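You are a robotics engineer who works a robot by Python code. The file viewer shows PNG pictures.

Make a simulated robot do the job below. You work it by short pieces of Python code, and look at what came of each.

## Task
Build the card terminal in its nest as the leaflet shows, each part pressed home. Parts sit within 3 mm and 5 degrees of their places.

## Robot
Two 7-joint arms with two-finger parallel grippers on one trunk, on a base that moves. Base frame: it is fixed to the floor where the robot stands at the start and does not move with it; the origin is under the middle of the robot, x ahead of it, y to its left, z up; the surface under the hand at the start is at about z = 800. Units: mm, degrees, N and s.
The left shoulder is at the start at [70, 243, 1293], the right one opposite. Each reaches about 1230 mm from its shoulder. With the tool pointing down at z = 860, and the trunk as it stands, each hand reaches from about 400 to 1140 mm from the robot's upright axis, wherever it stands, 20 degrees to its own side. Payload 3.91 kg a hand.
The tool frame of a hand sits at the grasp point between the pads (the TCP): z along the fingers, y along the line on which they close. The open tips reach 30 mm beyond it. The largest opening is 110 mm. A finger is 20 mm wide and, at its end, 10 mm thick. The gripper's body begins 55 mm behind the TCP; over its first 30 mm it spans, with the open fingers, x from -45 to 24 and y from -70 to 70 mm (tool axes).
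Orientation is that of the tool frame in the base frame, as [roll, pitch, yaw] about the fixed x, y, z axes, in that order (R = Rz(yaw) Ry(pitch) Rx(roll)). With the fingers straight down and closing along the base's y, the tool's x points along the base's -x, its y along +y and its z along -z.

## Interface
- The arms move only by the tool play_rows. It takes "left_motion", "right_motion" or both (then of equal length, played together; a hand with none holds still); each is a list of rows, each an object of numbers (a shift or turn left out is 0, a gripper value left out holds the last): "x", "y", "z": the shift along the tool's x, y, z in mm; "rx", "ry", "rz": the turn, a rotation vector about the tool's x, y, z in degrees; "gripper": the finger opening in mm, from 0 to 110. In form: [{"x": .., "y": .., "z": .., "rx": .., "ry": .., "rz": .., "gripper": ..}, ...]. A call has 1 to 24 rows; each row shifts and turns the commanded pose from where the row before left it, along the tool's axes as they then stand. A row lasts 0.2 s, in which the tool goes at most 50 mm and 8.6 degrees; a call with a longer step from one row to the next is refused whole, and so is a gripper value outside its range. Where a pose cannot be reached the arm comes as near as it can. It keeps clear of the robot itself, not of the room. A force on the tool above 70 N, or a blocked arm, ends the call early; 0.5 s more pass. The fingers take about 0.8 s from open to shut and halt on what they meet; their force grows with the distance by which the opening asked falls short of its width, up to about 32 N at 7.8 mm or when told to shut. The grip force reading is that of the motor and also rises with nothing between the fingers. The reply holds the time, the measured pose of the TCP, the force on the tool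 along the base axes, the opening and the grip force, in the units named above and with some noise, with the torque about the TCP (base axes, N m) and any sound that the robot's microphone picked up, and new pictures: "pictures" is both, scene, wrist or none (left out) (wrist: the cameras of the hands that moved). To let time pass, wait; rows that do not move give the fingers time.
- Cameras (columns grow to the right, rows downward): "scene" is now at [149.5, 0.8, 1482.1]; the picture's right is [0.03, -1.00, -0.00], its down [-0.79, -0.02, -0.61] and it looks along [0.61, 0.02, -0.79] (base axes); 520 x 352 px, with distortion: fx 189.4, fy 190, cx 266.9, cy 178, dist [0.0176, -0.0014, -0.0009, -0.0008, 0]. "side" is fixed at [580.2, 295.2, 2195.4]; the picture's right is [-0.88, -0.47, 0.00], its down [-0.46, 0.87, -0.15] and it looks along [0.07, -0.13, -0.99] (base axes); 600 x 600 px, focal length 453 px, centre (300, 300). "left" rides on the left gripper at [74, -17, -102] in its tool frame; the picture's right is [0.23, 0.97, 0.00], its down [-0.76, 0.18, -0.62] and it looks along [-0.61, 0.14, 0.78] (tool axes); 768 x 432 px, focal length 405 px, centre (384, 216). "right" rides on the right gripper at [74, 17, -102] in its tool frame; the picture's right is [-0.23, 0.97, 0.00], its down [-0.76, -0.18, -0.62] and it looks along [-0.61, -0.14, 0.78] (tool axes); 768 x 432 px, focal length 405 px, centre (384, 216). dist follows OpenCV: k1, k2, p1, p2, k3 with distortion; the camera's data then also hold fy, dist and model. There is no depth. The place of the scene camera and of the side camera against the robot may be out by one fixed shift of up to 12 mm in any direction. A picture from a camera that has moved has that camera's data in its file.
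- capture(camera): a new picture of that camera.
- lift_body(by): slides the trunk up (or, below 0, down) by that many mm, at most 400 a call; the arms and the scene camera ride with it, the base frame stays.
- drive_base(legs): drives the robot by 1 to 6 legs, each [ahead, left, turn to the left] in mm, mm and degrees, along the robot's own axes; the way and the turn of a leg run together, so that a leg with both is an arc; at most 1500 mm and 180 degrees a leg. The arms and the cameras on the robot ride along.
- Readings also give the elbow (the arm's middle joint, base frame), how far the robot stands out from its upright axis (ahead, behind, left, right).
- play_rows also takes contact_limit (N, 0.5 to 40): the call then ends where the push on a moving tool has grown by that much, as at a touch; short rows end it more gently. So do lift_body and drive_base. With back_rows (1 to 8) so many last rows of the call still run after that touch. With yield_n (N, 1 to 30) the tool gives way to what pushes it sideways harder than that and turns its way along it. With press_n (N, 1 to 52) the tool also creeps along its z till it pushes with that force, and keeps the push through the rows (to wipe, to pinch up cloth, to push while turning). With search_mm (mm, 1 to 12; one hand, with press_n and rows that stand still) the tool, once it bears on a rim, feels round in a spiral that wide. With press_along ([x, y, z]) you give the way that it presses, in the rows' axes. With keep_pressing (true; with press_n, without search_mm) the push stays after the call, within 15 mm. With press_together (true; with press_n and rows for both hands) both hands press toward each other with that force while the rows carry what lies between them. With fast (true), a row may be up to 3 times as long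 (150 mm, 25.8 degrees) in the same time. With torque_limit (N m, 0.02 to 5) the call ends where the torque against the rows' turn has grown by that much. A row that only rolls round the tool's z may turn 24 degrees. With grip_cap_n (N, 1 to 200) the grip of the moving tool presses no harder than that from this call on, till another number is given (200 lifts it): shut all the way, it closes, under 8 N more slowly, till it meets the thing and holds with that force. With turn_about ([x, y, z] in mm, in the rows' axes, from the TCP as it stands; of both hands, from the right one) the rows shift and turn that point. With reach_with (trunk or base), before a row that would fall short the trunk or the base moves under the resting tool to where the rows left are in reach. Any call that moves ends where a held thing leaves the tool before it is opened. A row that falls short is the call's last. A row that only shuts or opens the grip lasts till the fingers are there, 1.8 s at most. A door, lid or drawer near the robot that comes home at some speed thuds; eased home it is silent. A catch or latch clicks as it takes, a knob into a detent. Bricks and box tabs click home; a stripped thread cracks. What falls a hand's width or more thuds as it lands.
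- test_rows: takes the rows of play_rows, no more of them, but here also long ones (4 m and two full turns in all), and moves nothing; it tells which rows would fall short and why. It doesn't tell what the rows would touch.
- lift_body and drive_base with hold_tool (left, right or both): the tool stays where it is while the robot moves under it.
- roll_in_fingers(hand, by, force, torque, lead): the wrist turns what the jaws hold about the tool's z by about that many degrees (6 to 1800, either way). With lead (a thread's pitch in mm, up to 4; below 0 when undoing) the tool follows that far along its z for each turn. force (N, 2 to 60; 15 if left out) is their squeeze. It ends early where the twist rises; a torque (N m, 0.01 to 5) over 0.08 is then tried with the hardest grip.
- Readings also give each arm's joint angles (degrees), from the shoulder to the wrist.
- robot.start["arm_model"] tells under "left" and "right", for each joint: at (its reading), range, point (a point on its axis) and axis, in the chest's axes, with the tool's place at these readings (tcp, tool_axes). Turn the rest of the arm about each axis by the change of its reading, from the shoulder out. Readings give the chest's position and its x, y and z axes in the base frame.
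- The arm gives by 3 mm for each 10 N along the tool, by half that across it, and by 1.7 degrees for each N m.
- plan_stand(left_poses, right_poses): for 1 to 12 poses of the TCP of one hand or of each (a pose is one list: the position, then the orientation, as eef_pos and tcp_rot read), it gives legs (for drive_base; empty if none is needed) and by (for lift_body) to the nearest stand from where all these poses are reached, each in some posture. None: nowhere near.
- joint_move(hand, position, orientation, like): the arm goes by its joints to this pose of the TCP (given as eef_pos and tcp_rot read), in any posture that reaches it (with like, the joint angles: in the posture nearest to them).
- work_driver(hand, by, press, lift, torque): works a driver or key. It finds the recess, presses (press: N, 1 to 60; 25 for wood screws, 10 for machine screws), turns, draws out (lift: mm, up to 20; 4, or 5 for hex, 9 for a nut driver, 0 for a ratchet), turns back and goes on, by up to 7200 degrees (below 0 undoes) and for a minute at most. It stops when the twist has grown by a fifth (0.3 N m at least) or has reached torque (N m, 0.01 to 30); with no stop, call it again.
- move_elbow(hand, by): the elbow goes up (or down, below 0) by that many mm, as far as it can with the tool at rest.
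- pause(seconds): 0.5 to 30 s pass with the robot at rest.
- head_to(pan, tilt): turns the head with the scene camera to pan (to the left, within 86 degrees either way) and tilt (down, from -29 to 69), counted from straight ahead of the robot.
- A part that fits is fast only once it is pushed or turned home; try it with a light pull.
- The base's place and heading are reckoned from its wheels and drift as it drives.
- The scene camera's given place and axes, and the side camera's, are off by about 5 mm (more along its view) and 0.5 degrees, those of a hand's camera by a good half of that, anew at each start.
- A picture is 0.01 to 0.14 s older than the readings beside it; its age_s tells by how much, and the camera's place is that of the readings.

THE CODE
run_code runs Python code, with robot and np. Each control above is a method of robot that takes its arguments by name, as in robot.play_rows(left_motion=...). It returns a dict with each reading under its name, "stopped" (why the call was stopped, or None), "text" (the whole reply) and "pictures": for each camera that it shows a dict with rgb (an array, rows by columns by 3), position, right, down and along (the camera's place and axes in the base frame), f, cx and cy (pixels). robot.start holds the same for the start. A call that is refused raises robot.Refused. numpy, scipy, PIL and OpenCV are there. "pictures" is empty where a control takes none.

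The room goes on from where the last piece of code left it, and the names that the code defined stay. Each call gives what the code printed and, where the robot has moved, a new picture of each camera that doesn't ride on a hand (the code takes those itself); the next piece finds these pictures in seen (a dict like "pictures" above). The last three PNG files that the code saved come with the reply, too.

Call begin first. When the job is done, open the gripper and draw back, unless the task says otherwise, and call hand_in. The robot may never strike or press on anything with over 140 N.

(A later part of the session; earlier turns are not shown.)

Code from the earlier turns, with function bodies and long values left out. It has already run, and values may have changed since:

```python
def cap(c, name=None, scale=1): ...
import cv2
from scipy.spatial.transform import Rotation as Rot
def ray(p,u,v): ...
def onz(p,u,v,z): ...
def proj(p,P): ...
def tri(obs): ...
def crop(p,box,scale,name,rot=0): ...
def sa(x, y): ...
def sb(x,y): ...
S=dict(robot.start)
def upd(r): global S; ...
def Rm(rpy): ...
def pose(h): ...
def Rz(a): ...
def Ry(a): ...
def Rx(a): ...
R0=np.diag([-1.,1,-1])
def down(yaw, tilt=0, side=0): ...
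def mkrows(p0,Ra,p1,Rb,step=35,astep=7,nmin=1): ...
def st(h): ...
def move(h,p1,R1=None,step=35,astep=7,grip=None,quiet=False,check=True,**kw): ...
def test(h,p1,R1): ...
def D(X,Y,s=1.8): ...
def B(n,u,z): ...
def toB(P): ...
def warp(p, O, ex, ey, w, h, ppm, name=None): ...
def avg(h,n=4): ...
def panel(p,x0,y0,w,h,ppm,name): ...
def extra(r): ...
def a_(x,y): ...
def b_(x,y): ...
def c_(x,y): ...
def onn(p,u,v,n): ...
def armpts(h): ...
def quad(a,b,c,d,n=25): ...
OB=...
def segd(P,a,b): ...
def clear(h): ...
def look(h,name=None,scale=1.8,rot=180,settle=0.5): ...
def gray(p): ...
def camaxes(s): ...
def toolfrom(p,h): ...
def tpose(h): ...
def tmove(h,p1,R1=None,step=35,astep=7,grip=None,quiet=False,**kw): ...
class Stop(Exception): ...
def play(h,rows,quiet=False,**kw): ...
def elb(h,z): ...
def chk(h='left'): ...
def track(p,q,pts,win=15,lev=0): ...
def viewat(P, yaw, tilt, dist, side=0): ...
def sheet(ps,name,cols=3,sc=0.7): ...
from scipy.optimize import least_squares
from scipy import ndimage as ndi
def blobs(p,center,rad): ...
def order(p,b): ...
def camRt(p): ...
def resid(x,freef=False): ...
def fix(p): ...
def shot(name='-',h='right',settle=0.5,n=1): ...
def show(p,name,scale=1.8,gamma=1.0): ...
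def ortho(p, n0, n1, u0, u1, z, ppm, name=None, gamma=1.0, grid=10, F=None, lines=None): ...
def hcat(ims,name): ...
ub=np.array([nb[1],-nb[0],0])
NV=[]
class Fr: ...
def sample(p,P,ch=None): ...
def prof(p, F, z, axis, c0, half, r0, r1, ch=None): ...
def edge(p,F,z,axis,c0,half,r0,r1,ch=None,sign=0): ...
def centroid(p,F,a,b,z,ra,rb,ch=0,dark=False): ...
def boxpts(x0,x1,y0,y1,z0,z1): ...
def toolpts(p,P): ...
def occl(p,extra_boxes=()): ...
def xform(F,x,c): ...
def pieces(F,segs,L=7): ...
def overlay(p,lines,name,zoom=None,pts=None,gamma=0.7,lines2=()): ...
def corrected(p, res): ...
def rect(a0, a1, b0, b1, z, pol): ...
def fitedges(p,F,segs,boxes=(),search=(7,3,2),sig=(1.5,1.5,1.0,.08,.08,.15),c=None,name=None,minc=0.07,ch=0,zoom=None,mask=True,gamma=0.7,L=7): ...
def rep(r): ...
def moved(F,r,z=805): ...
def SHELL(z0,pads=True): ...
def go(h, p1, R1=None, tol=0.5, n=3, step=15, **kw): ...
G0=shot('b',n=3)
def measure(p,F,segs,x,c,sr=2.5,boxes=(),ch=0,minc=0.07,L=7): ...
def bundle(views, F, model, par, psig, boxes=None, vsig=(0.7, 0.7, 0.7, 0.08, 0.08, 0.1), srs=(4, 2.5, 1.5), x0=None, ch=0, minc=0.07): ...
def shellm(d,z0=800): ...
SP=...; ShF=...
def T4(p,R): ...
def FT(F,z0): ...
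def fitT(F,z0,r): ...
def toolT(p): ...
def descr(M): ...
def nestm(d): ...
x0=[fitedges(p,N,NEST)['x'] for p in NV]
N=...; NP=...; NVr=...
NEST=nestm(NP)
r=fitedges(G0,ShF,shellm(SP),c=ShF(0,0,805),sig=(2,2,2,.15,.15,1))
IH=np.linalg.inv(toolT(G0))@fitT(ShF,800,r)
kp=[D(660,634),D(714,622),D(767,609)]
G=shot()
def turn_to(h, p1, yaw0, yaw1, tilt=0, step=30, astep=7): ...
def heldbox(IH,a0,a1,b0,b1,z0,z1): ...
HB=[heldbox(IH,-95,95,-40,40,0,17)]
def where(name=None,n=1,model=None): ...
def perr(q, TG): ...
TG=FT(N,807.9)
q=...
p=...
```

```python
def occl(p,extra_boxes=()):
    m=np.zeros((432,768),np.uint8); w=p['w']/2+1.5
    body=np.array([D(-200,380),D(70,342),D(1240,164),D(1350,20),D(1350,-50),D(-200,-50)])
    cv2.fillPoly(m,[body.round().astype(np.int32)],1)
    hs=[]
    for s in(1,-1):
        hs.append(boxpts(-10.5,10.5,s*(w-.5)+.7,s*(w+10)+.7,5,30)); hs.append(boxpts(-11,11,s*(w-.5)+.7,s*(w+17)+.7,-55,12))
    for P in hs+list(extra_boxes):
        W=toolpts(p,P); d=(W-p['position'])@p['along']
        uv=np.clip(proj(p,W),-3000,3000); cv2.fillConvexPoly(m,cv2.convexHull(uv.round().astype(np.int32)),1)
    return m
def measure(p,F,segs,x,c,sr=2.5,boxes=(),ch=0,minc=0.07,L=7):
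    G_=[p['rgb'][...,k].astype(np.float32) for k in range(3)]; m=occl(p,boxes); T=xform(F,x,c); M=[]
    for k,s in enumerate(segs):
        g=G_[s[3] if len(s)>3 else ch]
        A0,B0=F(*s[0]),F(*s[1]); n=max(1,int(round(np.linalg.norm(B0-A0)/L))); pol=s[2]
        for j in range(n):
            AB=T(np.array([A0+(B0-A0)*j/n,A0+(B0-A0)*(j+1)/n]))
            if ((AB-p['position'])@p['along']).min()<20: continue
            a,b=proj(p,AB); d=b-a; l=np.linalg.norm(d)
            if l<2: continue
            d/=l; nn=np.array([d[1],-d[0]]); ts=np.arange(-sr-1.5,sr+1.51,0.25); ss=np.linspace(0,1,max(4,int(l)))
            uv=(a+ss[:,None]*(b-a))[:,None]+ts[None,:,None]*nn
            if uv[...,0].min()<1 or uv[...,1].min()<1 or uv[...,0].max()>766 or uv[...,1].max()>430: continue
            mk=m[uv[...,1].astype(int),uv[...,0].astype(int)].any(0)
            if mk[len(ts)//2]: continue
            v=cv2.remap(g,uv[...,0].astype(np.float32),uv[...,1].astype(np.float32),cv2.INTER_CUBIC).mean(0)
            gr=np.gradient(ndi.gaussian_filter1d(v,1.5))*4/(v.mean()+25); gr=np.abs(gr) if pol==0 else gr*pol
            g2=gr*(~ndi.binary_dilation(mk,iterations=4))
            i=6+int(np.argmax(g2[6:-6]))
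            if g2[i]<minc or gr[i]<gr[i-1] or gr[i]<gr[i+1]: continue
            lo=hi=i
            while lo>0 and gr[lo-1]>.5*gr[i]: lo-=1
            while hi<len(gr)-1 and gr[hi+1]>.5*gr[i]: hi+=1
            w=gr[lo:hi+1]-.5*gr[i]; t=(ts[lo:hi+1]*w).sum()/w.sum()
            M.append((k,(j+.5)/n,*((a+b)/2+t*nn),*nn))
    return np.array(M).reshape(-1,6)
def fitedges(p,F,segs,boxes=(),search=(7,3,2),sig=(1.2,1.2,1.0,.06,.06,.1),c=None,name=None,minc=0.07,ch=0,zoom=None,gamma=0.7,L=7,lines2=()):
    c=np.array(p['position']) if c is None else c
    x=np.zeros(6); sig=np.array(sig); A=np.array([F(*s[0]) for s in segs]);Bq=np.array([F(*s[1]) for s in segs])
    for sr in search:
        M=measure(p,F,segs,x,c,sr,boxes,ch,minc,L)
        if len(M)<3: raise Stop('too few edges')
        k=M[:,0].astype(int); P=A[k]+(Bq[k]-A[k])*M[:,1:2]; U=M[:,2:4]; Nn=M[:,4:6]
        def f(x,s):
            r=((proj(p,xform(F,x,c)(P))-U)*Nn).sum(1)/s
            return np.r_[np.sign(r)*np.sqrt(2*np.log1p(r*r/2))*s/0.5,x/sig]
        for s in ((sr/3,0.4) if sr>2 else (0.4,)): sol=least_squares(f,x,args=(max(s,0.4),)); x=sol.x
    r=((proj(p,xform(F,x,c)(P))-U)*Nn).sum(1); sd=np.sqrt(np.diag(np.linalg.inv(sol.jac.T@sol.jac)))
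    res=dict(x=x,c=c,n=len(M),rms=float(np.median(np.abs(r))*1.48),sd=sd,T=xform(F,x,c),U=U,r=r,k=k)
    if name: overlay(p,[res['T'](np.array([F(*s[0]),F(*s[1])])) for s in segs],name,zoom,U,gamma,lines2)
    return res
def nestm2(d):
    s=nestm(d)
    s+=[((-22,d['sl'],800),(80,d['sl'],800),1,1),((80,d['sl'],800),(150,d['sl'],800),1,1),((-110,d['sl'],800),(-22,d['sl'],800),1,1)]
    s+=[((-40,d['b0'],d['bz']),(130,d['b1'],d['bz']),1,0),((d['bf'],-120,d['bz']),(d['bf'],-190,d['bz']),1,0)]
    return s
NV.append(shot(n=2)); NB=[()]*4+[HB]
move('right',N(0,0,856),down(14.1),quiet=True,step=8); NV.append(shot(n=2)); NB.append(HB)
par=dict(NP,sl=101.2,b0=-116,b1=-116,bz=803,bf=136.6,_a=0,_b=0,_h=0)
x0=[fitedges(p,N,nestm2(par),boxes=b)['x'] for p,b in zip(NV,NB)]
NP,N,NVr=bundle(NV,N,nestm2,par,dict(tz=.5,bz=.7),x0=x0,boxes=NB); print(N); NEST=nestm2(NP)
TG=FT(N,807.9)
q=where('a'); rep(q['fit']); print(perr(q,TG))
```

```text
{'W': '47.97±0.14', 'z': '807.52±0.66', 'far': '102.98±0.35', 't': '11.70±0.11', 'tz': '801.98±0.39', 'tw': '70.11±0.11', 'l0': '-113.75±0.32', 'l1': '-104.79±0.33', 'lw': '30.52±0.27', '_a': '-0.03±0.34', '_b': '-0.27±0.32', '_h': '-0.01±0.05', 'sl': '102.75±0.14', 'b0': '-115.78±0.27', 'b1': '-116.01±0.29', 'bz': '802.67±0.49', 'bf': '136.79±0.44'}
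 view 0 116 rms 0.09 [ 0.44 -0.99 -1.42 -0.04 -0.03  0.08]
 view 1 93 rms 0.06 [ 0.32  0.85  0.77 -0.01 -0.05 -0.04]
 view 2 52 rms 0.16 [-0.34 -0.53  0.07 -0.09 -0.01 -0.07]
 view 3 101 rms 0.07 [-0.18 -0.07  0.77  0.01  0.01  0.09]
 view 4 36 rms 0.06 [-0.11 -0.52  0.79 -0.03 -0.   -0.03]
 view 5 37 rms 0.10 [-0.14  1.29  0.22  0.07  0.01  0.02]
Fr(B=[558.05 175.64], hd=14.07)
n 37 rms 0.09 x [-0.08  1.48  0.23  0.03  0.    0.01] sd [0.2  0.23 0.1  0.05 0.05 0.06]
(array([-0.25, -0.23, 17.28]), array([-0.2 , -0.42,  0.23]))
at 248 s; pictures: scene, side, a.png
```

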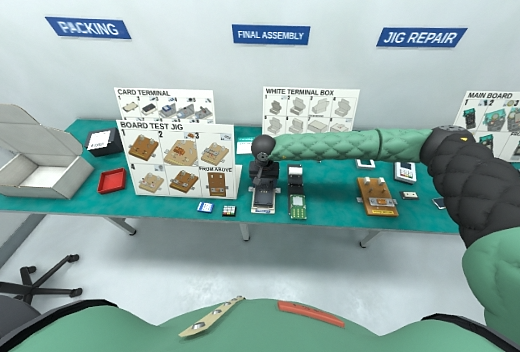

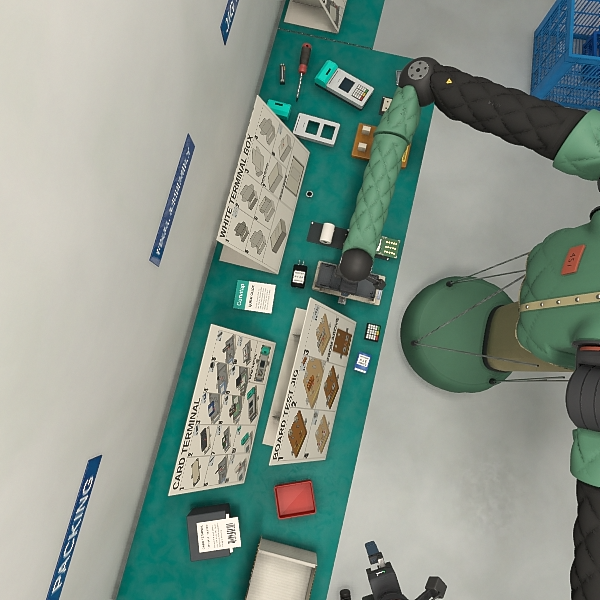

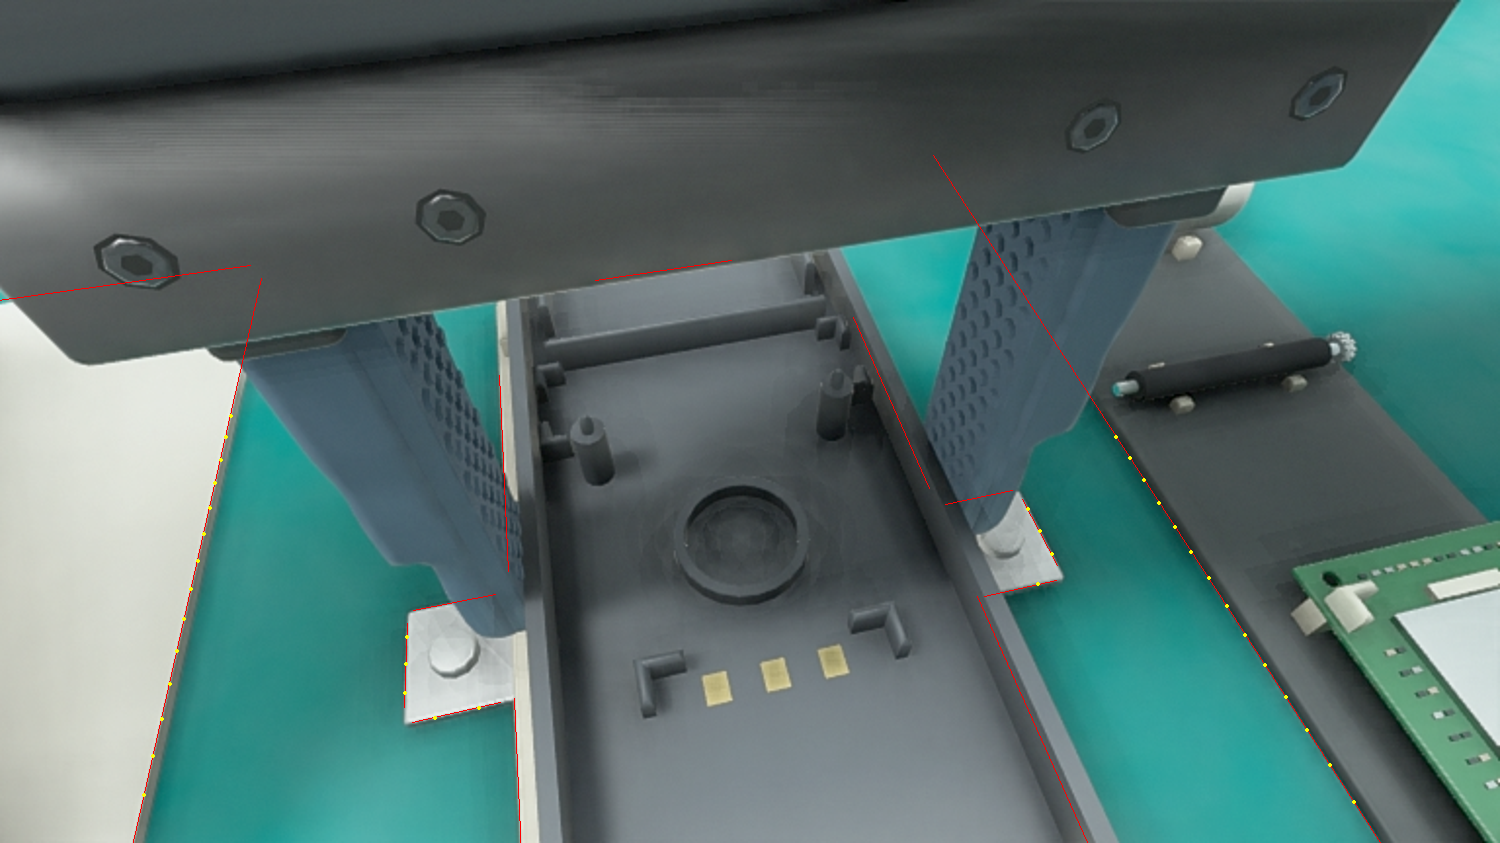

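```python
def rel(q,Tpart,step=8,astep=3,nmin=1,**kw):
    Td=Tpart@np.linalg.inv(IH)
    rows=mkrows(q['tp'],q['tR'],Td[:3,3],Td[:3,:3],step,astep,nmin)
    return play('right',rows,quiet=True,**kw)
def up(TG,h,da=0,db=0): return TG@T4([da,-db,h],np.eye(3))
def servo(TG,h,tol=0.25,n=5,name=None,rtol=0.15,ztol=1.0,**kw):
    for i in range(n+1):
        q=where(name); e,r=perr(q,TG); print('  servo',e,r,'n',q['fit']['n'],'rms %.2f'%q['fit']['rms'],'sd',q['fit']['sd'][:3],'F',S['right_ft_force'])
        if (np.abs(e[:2]).max()<tol and abs(e[2]-h)<ztol and np.abs(r).max()<rtol) or i==n: break
        rr=rel(q,up(TG,h),**kw)
        if rr['stopped']: q=where(name); print('  touched',perr(q,TG)); break
    return q
q=servo(TG,9,contact_limit=6)
r=rel(q,up(TG,-3),step=1.5,contact_limit=5)
q=where('a'); print(perr(q,TG)); st('right')
```

```text
servo [-0.25 -0.24 17.28] [-0.2  -0.42  0.23] n 37 rms 0.09 sd [0.2  0.23 0.1 ] F [-0.2, -0.4, 0.5]
  servo [-0.36 -0.52  8.83] [ 0.19 -0.32  0.18] n 42 rms 0.12 sd [0.19 0.2  0.09] F [-0.6, 0.4, -0.5]
  servo [0.5  1.58 8.78] [ 0.14  0.16 -0.31] n 41 rms 0.11 sd [0.19 0.19 0.09] F [0.7, -0.1, -1.1]
  servo [ 0.42 -0.31  8.83] [0.1  0.24 0.18] n 42 rms 0.12 sd [0.19 0.18 0.09] F [0.1, -0.9, -0.1]
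  servo [-0.57 -0.13  9.29] [ 0.07 -0.15  0.21] n 42 rms 0.08 sd [0.2  0.18 0.09] F [0.7, -0.1, -0.7]
  servo [0.28 0.03 8.83] [ 0.09 -0.07 -0.32] n 41 rms 0.12 sd [0.19 0.18 0.09] F [0.7, -0.6, -1.4]
  >> stopped in row 7 (right hand): the force on the tool changed by as much as was asked; the commanded pose now lies on the row's line, as far along as the tool got
(array([0.15, 0.22, 3.15]), array([-0.12, -0.06, -0.1 ]))
right t 257.1 pos [585.1, -19.4, 843.4] rot [179.9, -0.4, -166.1] F [-1.4, 1.0, 0.7] M [0.12, -0.08, 0.08] w 75.3 gf 21.3 stop None
at 257 s; pictures: scene, side, a.png
```

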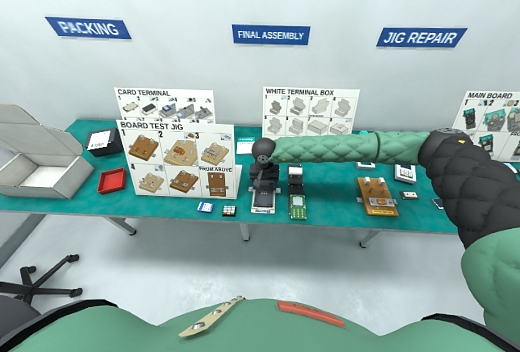

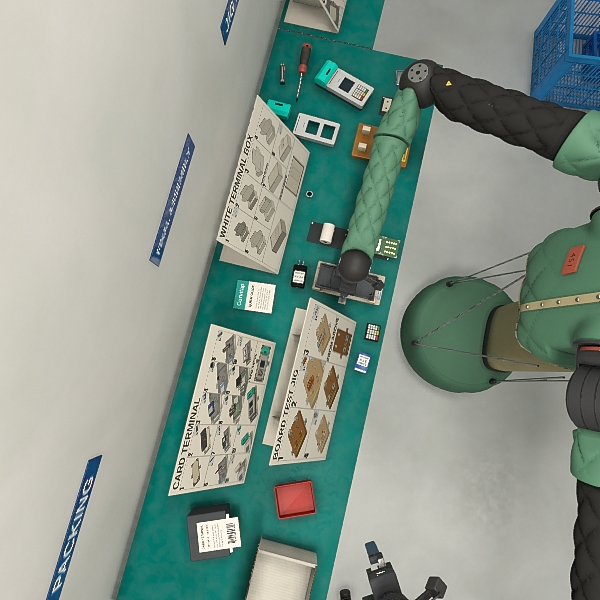

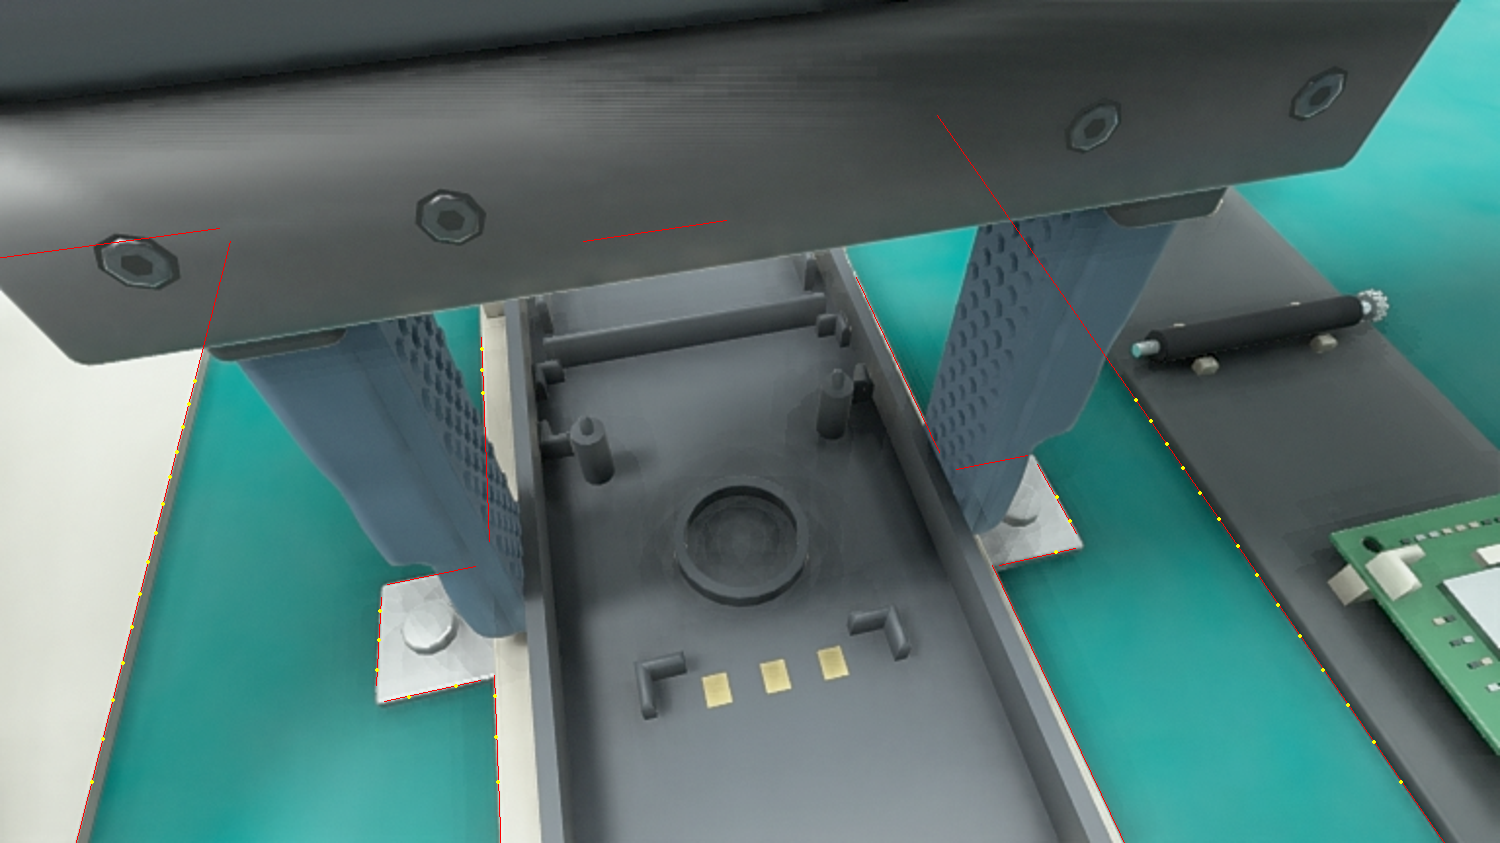

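```python
def refit(q,model,sig=(1,.3,1,.5,2,.5),name=None,zoom=None,search=(4,2),**kw):
    # fit the held part directly (model with z0=0), in the part frame given by IH
    Tp=toolT(q)@IH; Ti=np.linalg.inv(Tp); p2=dict(q)
    p2['position']=(Ti@np.r_[q['position'],1])[:3]; p2['tp']=(Ti@np.r_[q['tp'],1])[:3]; p2['tR']=Ti[:3,:3]@q['tR']
    for k in('right','down','along'): p2[k]=Ti[:3,:3]@q[k]
    F0=Fr([0,0],0); r=fitedges(p2,F0,model,c=np.array([0,0,0.]),sig=sig,name=name,zoom=zoom,search=search,**kw)
    print('  refit',end=' '); rep(r)
    return IH@fitT(F0,0,r)
IH0=IH.copy()
IH=refit(q,shellm(SP,0)); print(perr(q,TG))
```

```text
refit n 56 rms 0.30 x [ 0.14 -0.07 -0.2  -0.25 -1.45 -0.03] sd [0.09 0.05 0.16 0.44 0.17 0.05]
(array([0.29, 0.29, 2.95]), array([-0.37, -1.51, -0.13]))
at 257 s; pictures: none, as the robot has not moved
```

```python
play('right',[dict(x=0.8),dict(x=0)])
q=where(); IH=refit(q,shellm(SP,0)); print(perr(q,TG))
r=play('right',[dict(x=0)]*8,press_n=8)
q=where('a'); IH=refit(q,shellm(SP,0)); print(perr(q,TG)); st('right')
```

```text
right t 257.6 pos [582.9, -19.8, 843.6] rot [180.0, -0.5, -166.1] F [0.9, 1.2, -0.9] M [-0.01, -0.03, 0.05] w 75.3 gf 21.4 stop None
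  refit n 57 rms 0.29 x [ 0.03 -0.   -0.11 -0.19  0.04  0.01] sd [0.09 0.05 0.16 0.45 0.17 0.05]
(array([-0.64,  0.26,  2.13]), array([-0.63, -1.28, -0.13]))
right t 259.9 pos [583.4, -18.8, 841.3] rot [180.0, -0.7, -166.0] F [4.8, 1.7, 8.9] M [0.01, 0.04, -0.01] w 74.9 gf 21.1 stop None
  refit n 57 rms 0.25 x [-0.09  0.02 -0.15  0.02  1.25  0.06] sd [0.09 0.04 0.15 0.44 0.15 0.05]
(array([-0.7 ,  0.27, -0.39]), array([-0.55,  0.02, -0.07]))
right t 260.4 pos [583.4, -18.8, 841.3] rot [180.0, -0.7, -166.0] F [3.7, 1.0, 7.9] M [-0.01, 0.09, 0.01] w 74.9 gf 21.1 stop None
at 260 s; pictures: scene, side, a.png
```

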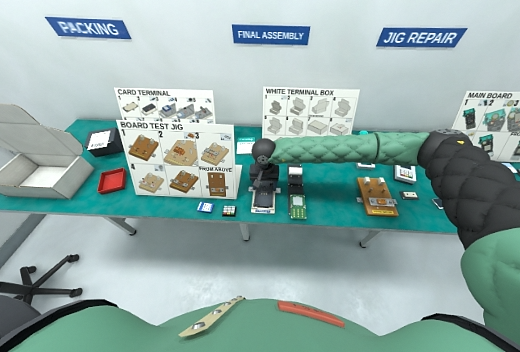

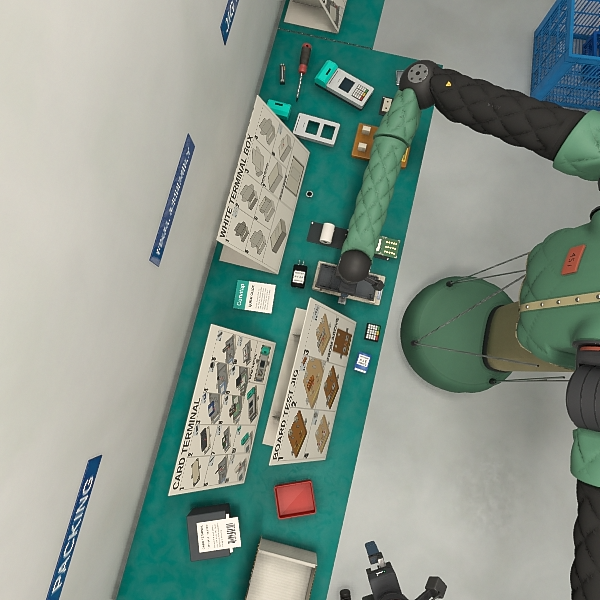

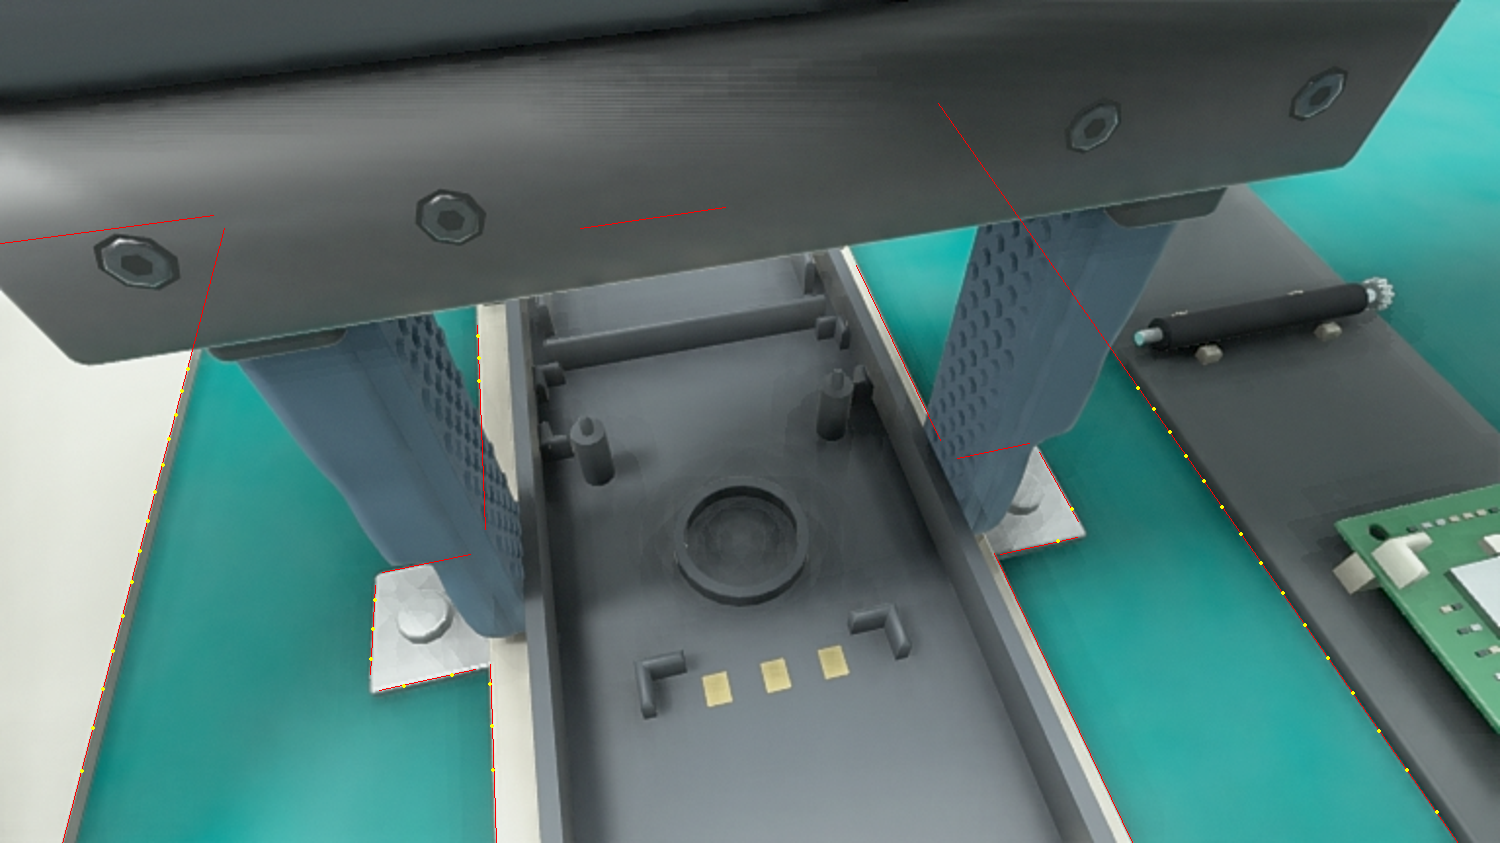

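```python
play('right',[dict(x=-0.6)],quiet=True)
r=play('right',[dict(x=0)]*6,press_n=18)
q=where(); IH=refit(q,shellm(SP,0)); print(perr(q,TG))
play('right',[dict(z=-3)],quiet=True); st('right')
play('right',[dict(gripper=100)])
p,R=pose('right'); move('right',p+[0,0,40],step=15,quiet=True,grip=110)
HB=[]
AV=[shot(n=2)]
for (a,z,yaw,tilt) in [(-55,865,14,0),(50,865,14,0),(75,880,14,-20),(-20,880,14,-25)]:
    move('right',N(a,0,z),down(yaw,tilt),quiet=True); AV.append(shot(n=3))
show(AV[1],'a',gamma=.6); show(AV[2],'b',gamma=.6); show(AV[3],'c',gamma=.6)
```

```text
right t 262.3 pos [583.4, -18.8, 841.2] rot [180.0, -0.7, -166.0] F [-0.4, -0.9, 16.2] M [-0.01, 0.07, 0.02] w 74.9 gf 21.2 stop None
  refit n 57 rms 0.25 x [-0.01 -0.    0.01  0.02  0.03  0.  ] sd [0.09 0.04 0.15 0.44 0.15 0.05]
(array([-0.65,  0.22, -0.43]), array([-0.54,  0.03, -0.08]))
right t 263.2 pos [583.4, -18.7, 841.2] rot [180.0, -0.7, -166.0] F [-2.0, 2.4, 11.3] M [0.0, -0.05, 0.0] w 74.9 gf 21.5 stop None
right t 264.2 pos [583.4, -19.1, 841.3] rot [-179.9, -0.8, -166.0] F [-0.7, -1.2, 0.8] M [-0.02, 0.0, -0.02] w 100.0 gf 0.1 stop None
at 272 s; pictures: scene, side, a.png, b.png, c.png
```

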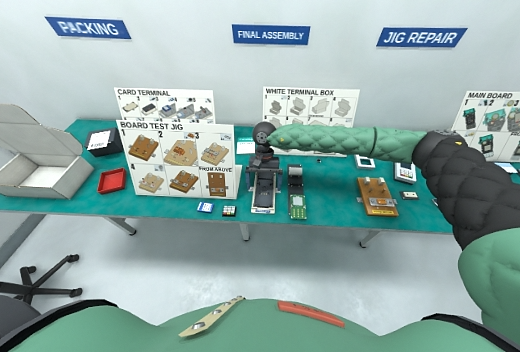

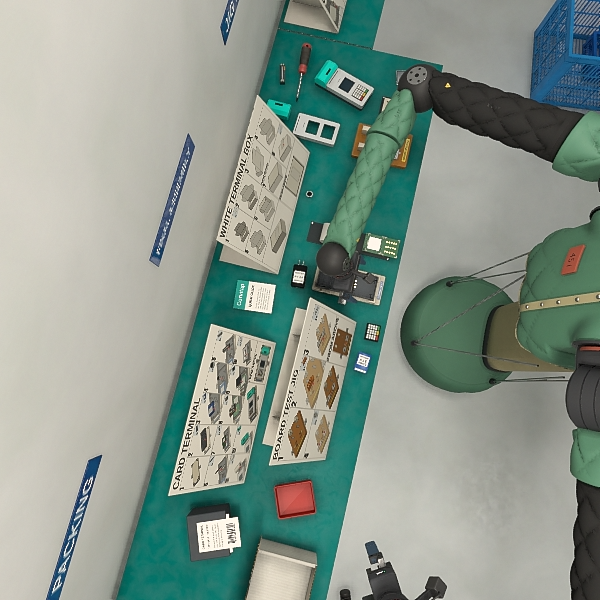

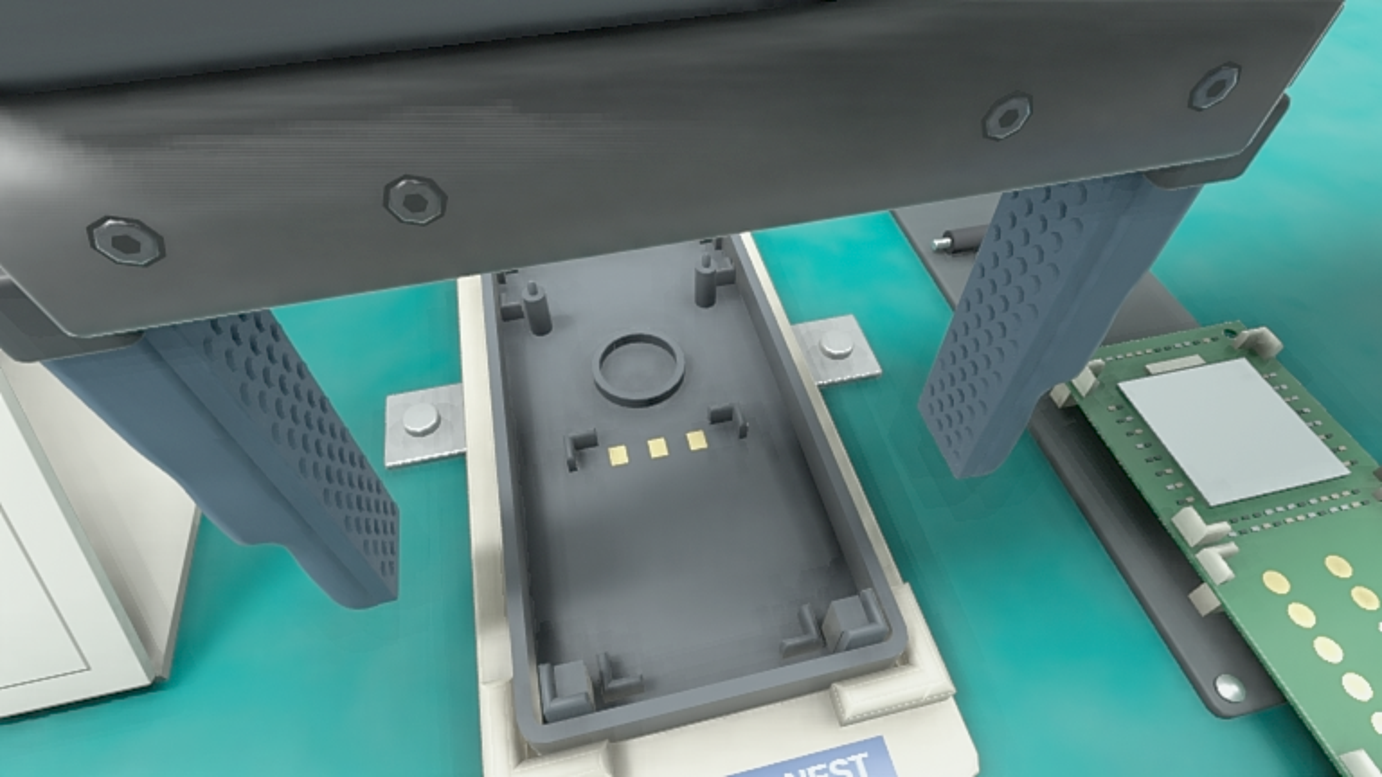

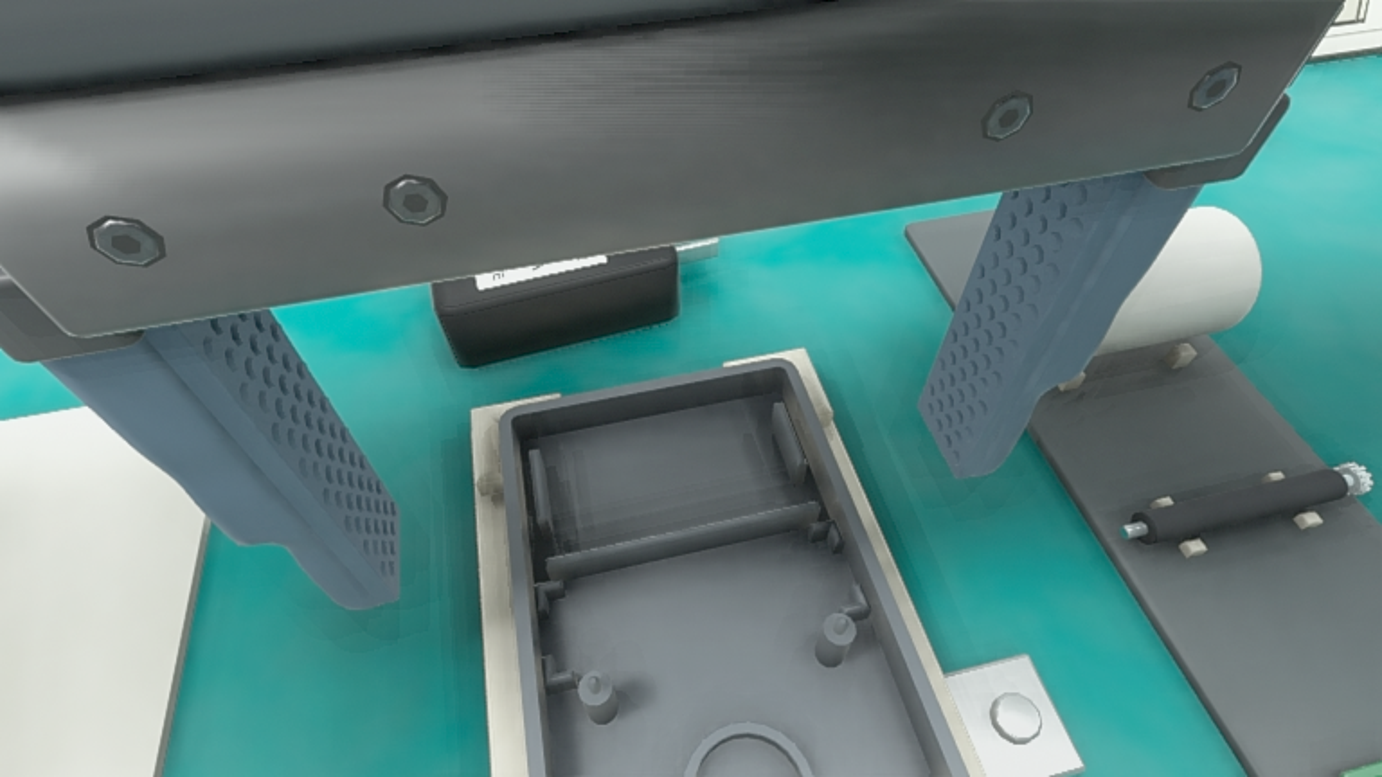

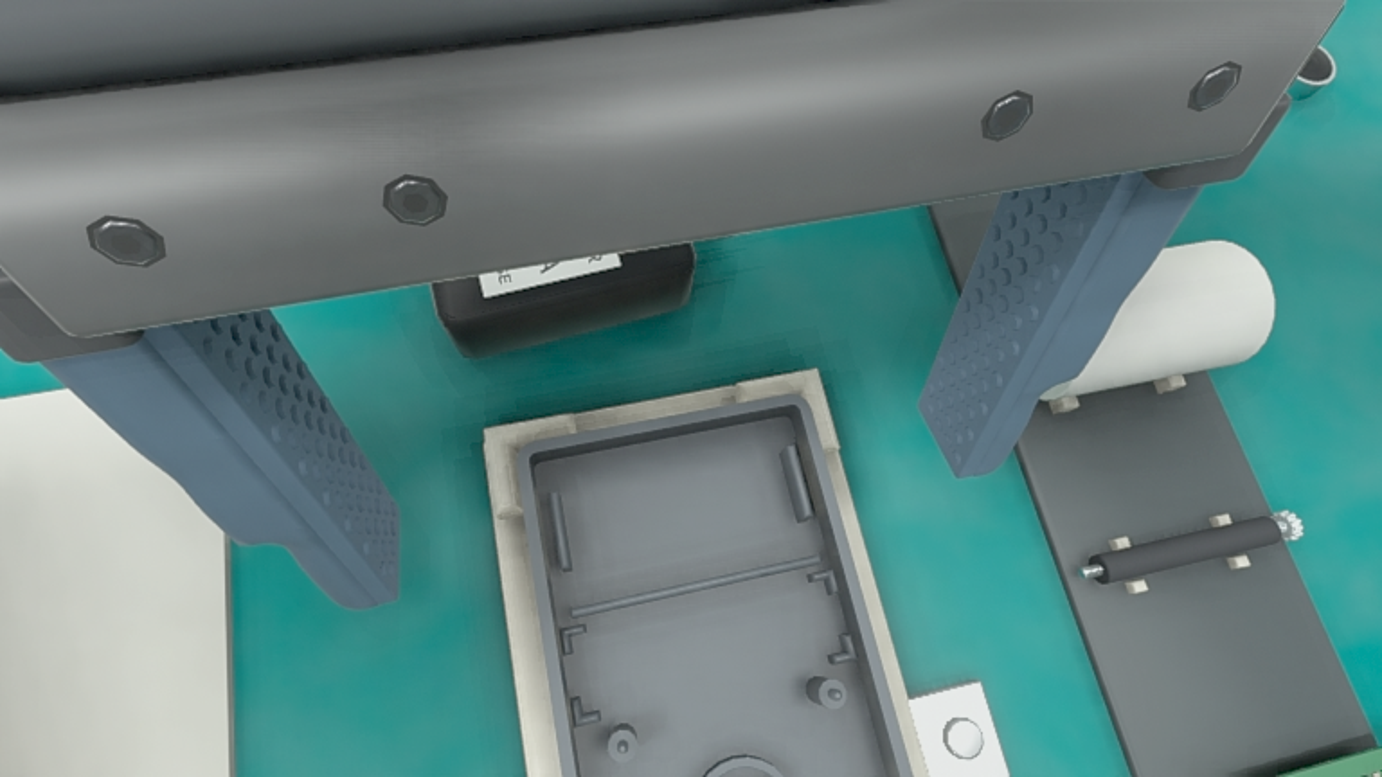

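```python
def shiftsegs(segs,da,db,dh):
    c,s=np.cos(np.radians(dh)),np.sin(np.radians(dh))
    f=lambda P:(da+P[0]*c+P[1]*s,db-P[0]*s+P[1]*c,P[2])
    return [(f(x[0]),f(x[1]))+tuple(x[2:]) for x in segs]
def nest_only(d):
    s=nestm2(d); return [x for i,x in enumerate(s) if i!=4]
def asm(d):
    return nest_only(d)+shiftsegs(shellm(SP,d['z0']),d['sa'],d['sb'],d['sh'])
par=dict(NP,z0=807.5,sa=-.6,sb=.2,sh=0,_a=0,_b=0,_h=0)
ps={k:.15 for k in NP}; ps.update(_a=.3,_b=.3,_h=.05)
x0=[fitedges(p,N,asm(par))['x'] for p in AV]
AP,N2,AVr=bundle(AV,N,asm,par,ps,x0=x0)
Z0=AP['z0']; A=N2.shift(AP['sa'],AP['sb'],AP['sh']); print(N2,A,Z0)
NESTA=shiftsegs(shiftsegs(nest_only(AP),-AP['sa'],-AP['sb'],0),0,0,-AP['sh'])
N=A; NEST=NESTA+shellm(SP,Z0)
ortho(AVr[4],-95,-15,-42,42,Z0+6,14,'a',F=A,grid=5,gamma=.7); ortho(AVr[1],-95,-15,-42,42,Z0+2.6,14,'b',F=A,grid=5,gamma=.7); print(A.inv(AVr[4]['position']),A.inv(AVr[1]['position']),A.inv(AVr[3]['position']))
```

```text
{'W': '48.04±0.06', 'z': '807.57±0.14', 'far': '102.98±0.15', 't': '11.69±0.07', 'tz': '802.00±0.14', 'tw': '70.09±0.08', 'l0': '-113.75±0.15', 'l1': '-104.73±0.11', 'lw': '30.52±0.15', '_a': '-0.16±0.23', '_b': '0.07±0.22', '_h': '-0.01±0.04', 'sl': '102.87±0.09', 'b0': '-115.88±0.12', 'b1': '-116.10±0.13', 'bz': '802.71±0.13', 'bf': '136.72±0.15', 'z0': '807.64±0.15', 'sa': '-0.76±0.10', 'sb': '0.22±0.04', 'sh': '-0.03±0.04'}
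 view 0 152 rms 0.19 [-0.39 -0.14  0.06 -0.03 -0.01 -0.06]
 view 1 136 rms 0.21 [ 1.24  0.5   0.92 -0.01 -0.14 -0.  ]
 view 2 92 rms 0.16 [-1.06 -0.97  1.95 -0.05 -0.01 -0.07]
 view 3 80 rms 0.16 [-0.72 -0.19  0.21 -0.    0.04  0.04]
 view 4 131 rms 0.22 [ 0.19  0.22  1.37  0.   -0.    0.04]
Fr(B=[557.89 175.7 ], hd=14.06) Fr(B=[557.13 175.9 ], hd=14.03) 807.6420364143378
[ -44.5   -17.58 1005.4 ] [-130.38  -16.42  965.55] [  42.51  -19.54 1003.  ]
at 272 s; pictures: a.png, b.png
```

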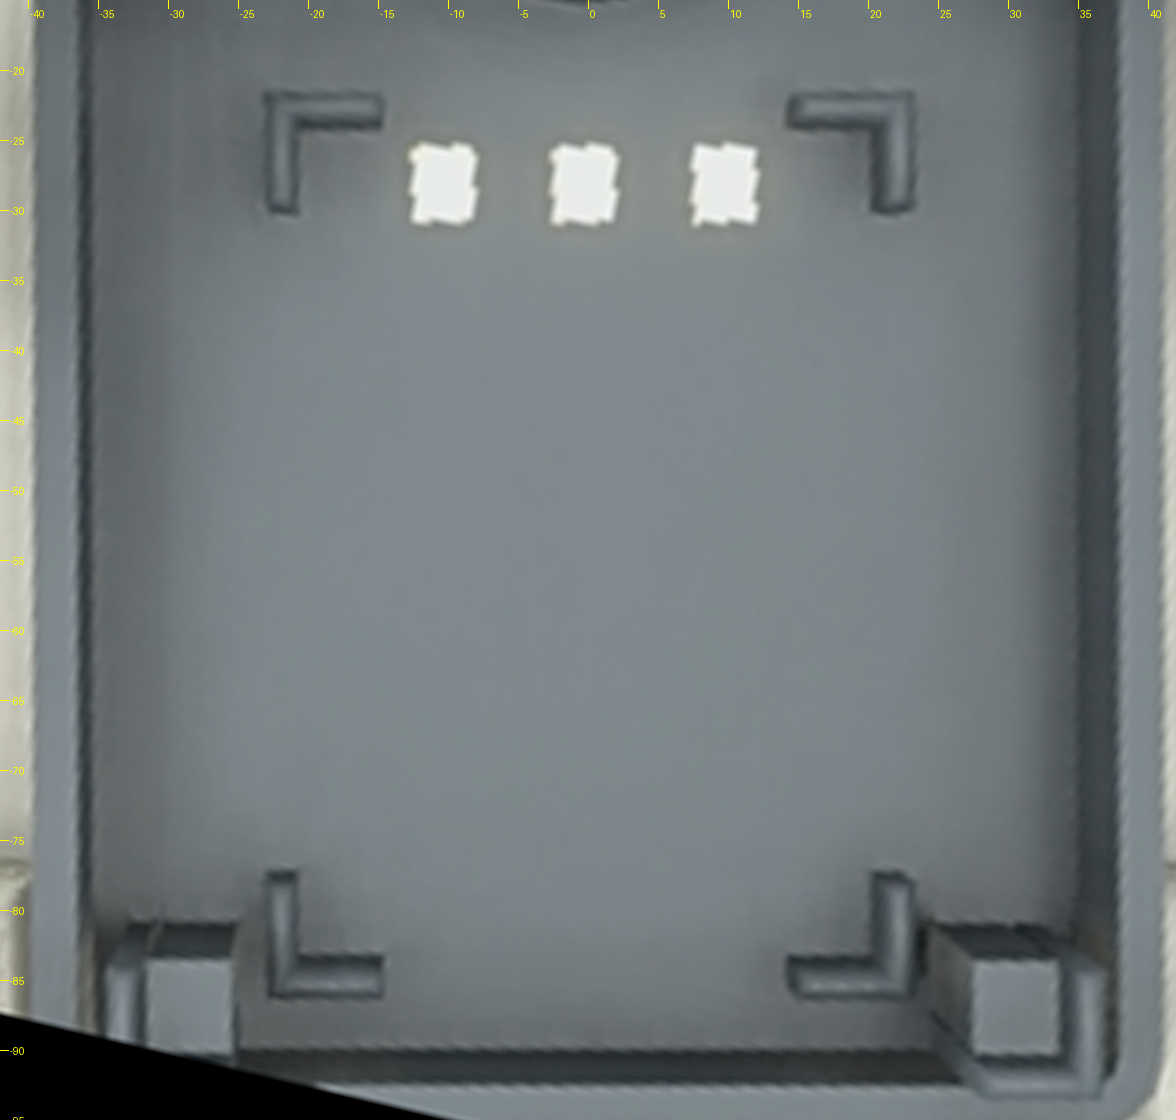

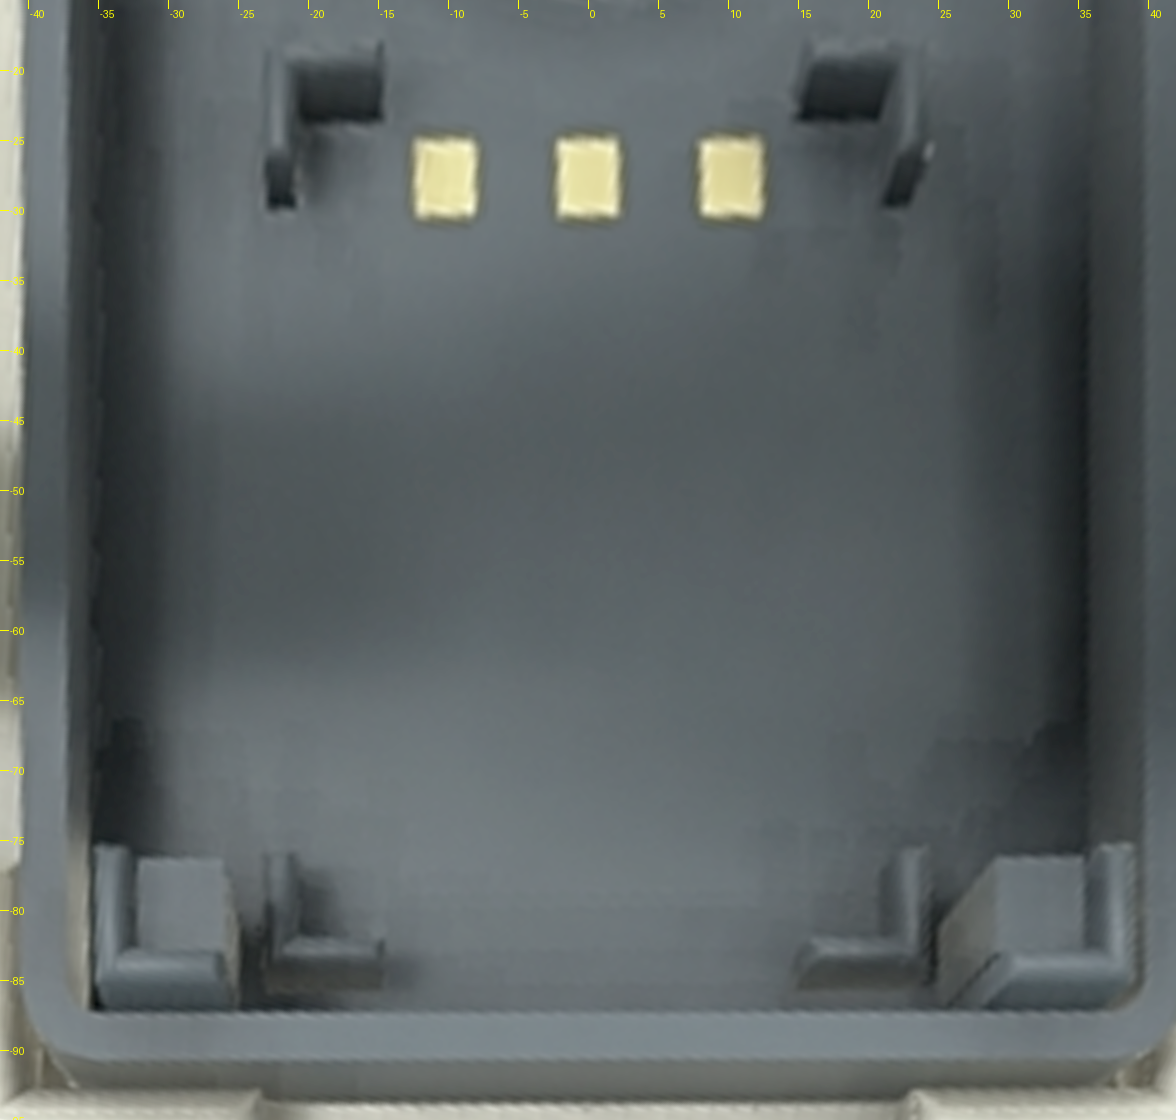

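```python
for k in OB: OB[k]=OB[k]+ub*14
move('right',B(470,170,950),down(14,0),quiet=True,grip=62)
test('right',B(455,-55,930),down(100,0))
move('right',B(450,-40,930),down(100,0),quiet=True); clear('right'); print(S['right_joint angles'])
BV=[shot('a',n=2)]
ortho(BV[0],400,520,-120,0,809,8,'b');
```

```text
every row is in reach
tcp [448.7  -42.04 931.1 ] wrist [ 449.89  -43.93 1121.09] elbow [ 552.77  446.59 1194.1 ] forearm axis dist {'lid': 620, 'ear': 559, 'ctl': 402, 'btj': 188, 'wtb': 370}
[80.3, 3.8, -100.2, 109.7, -102.7, 83.4, -157.6]
at 277 s; pictures: scene, side, a.png, b.png
```

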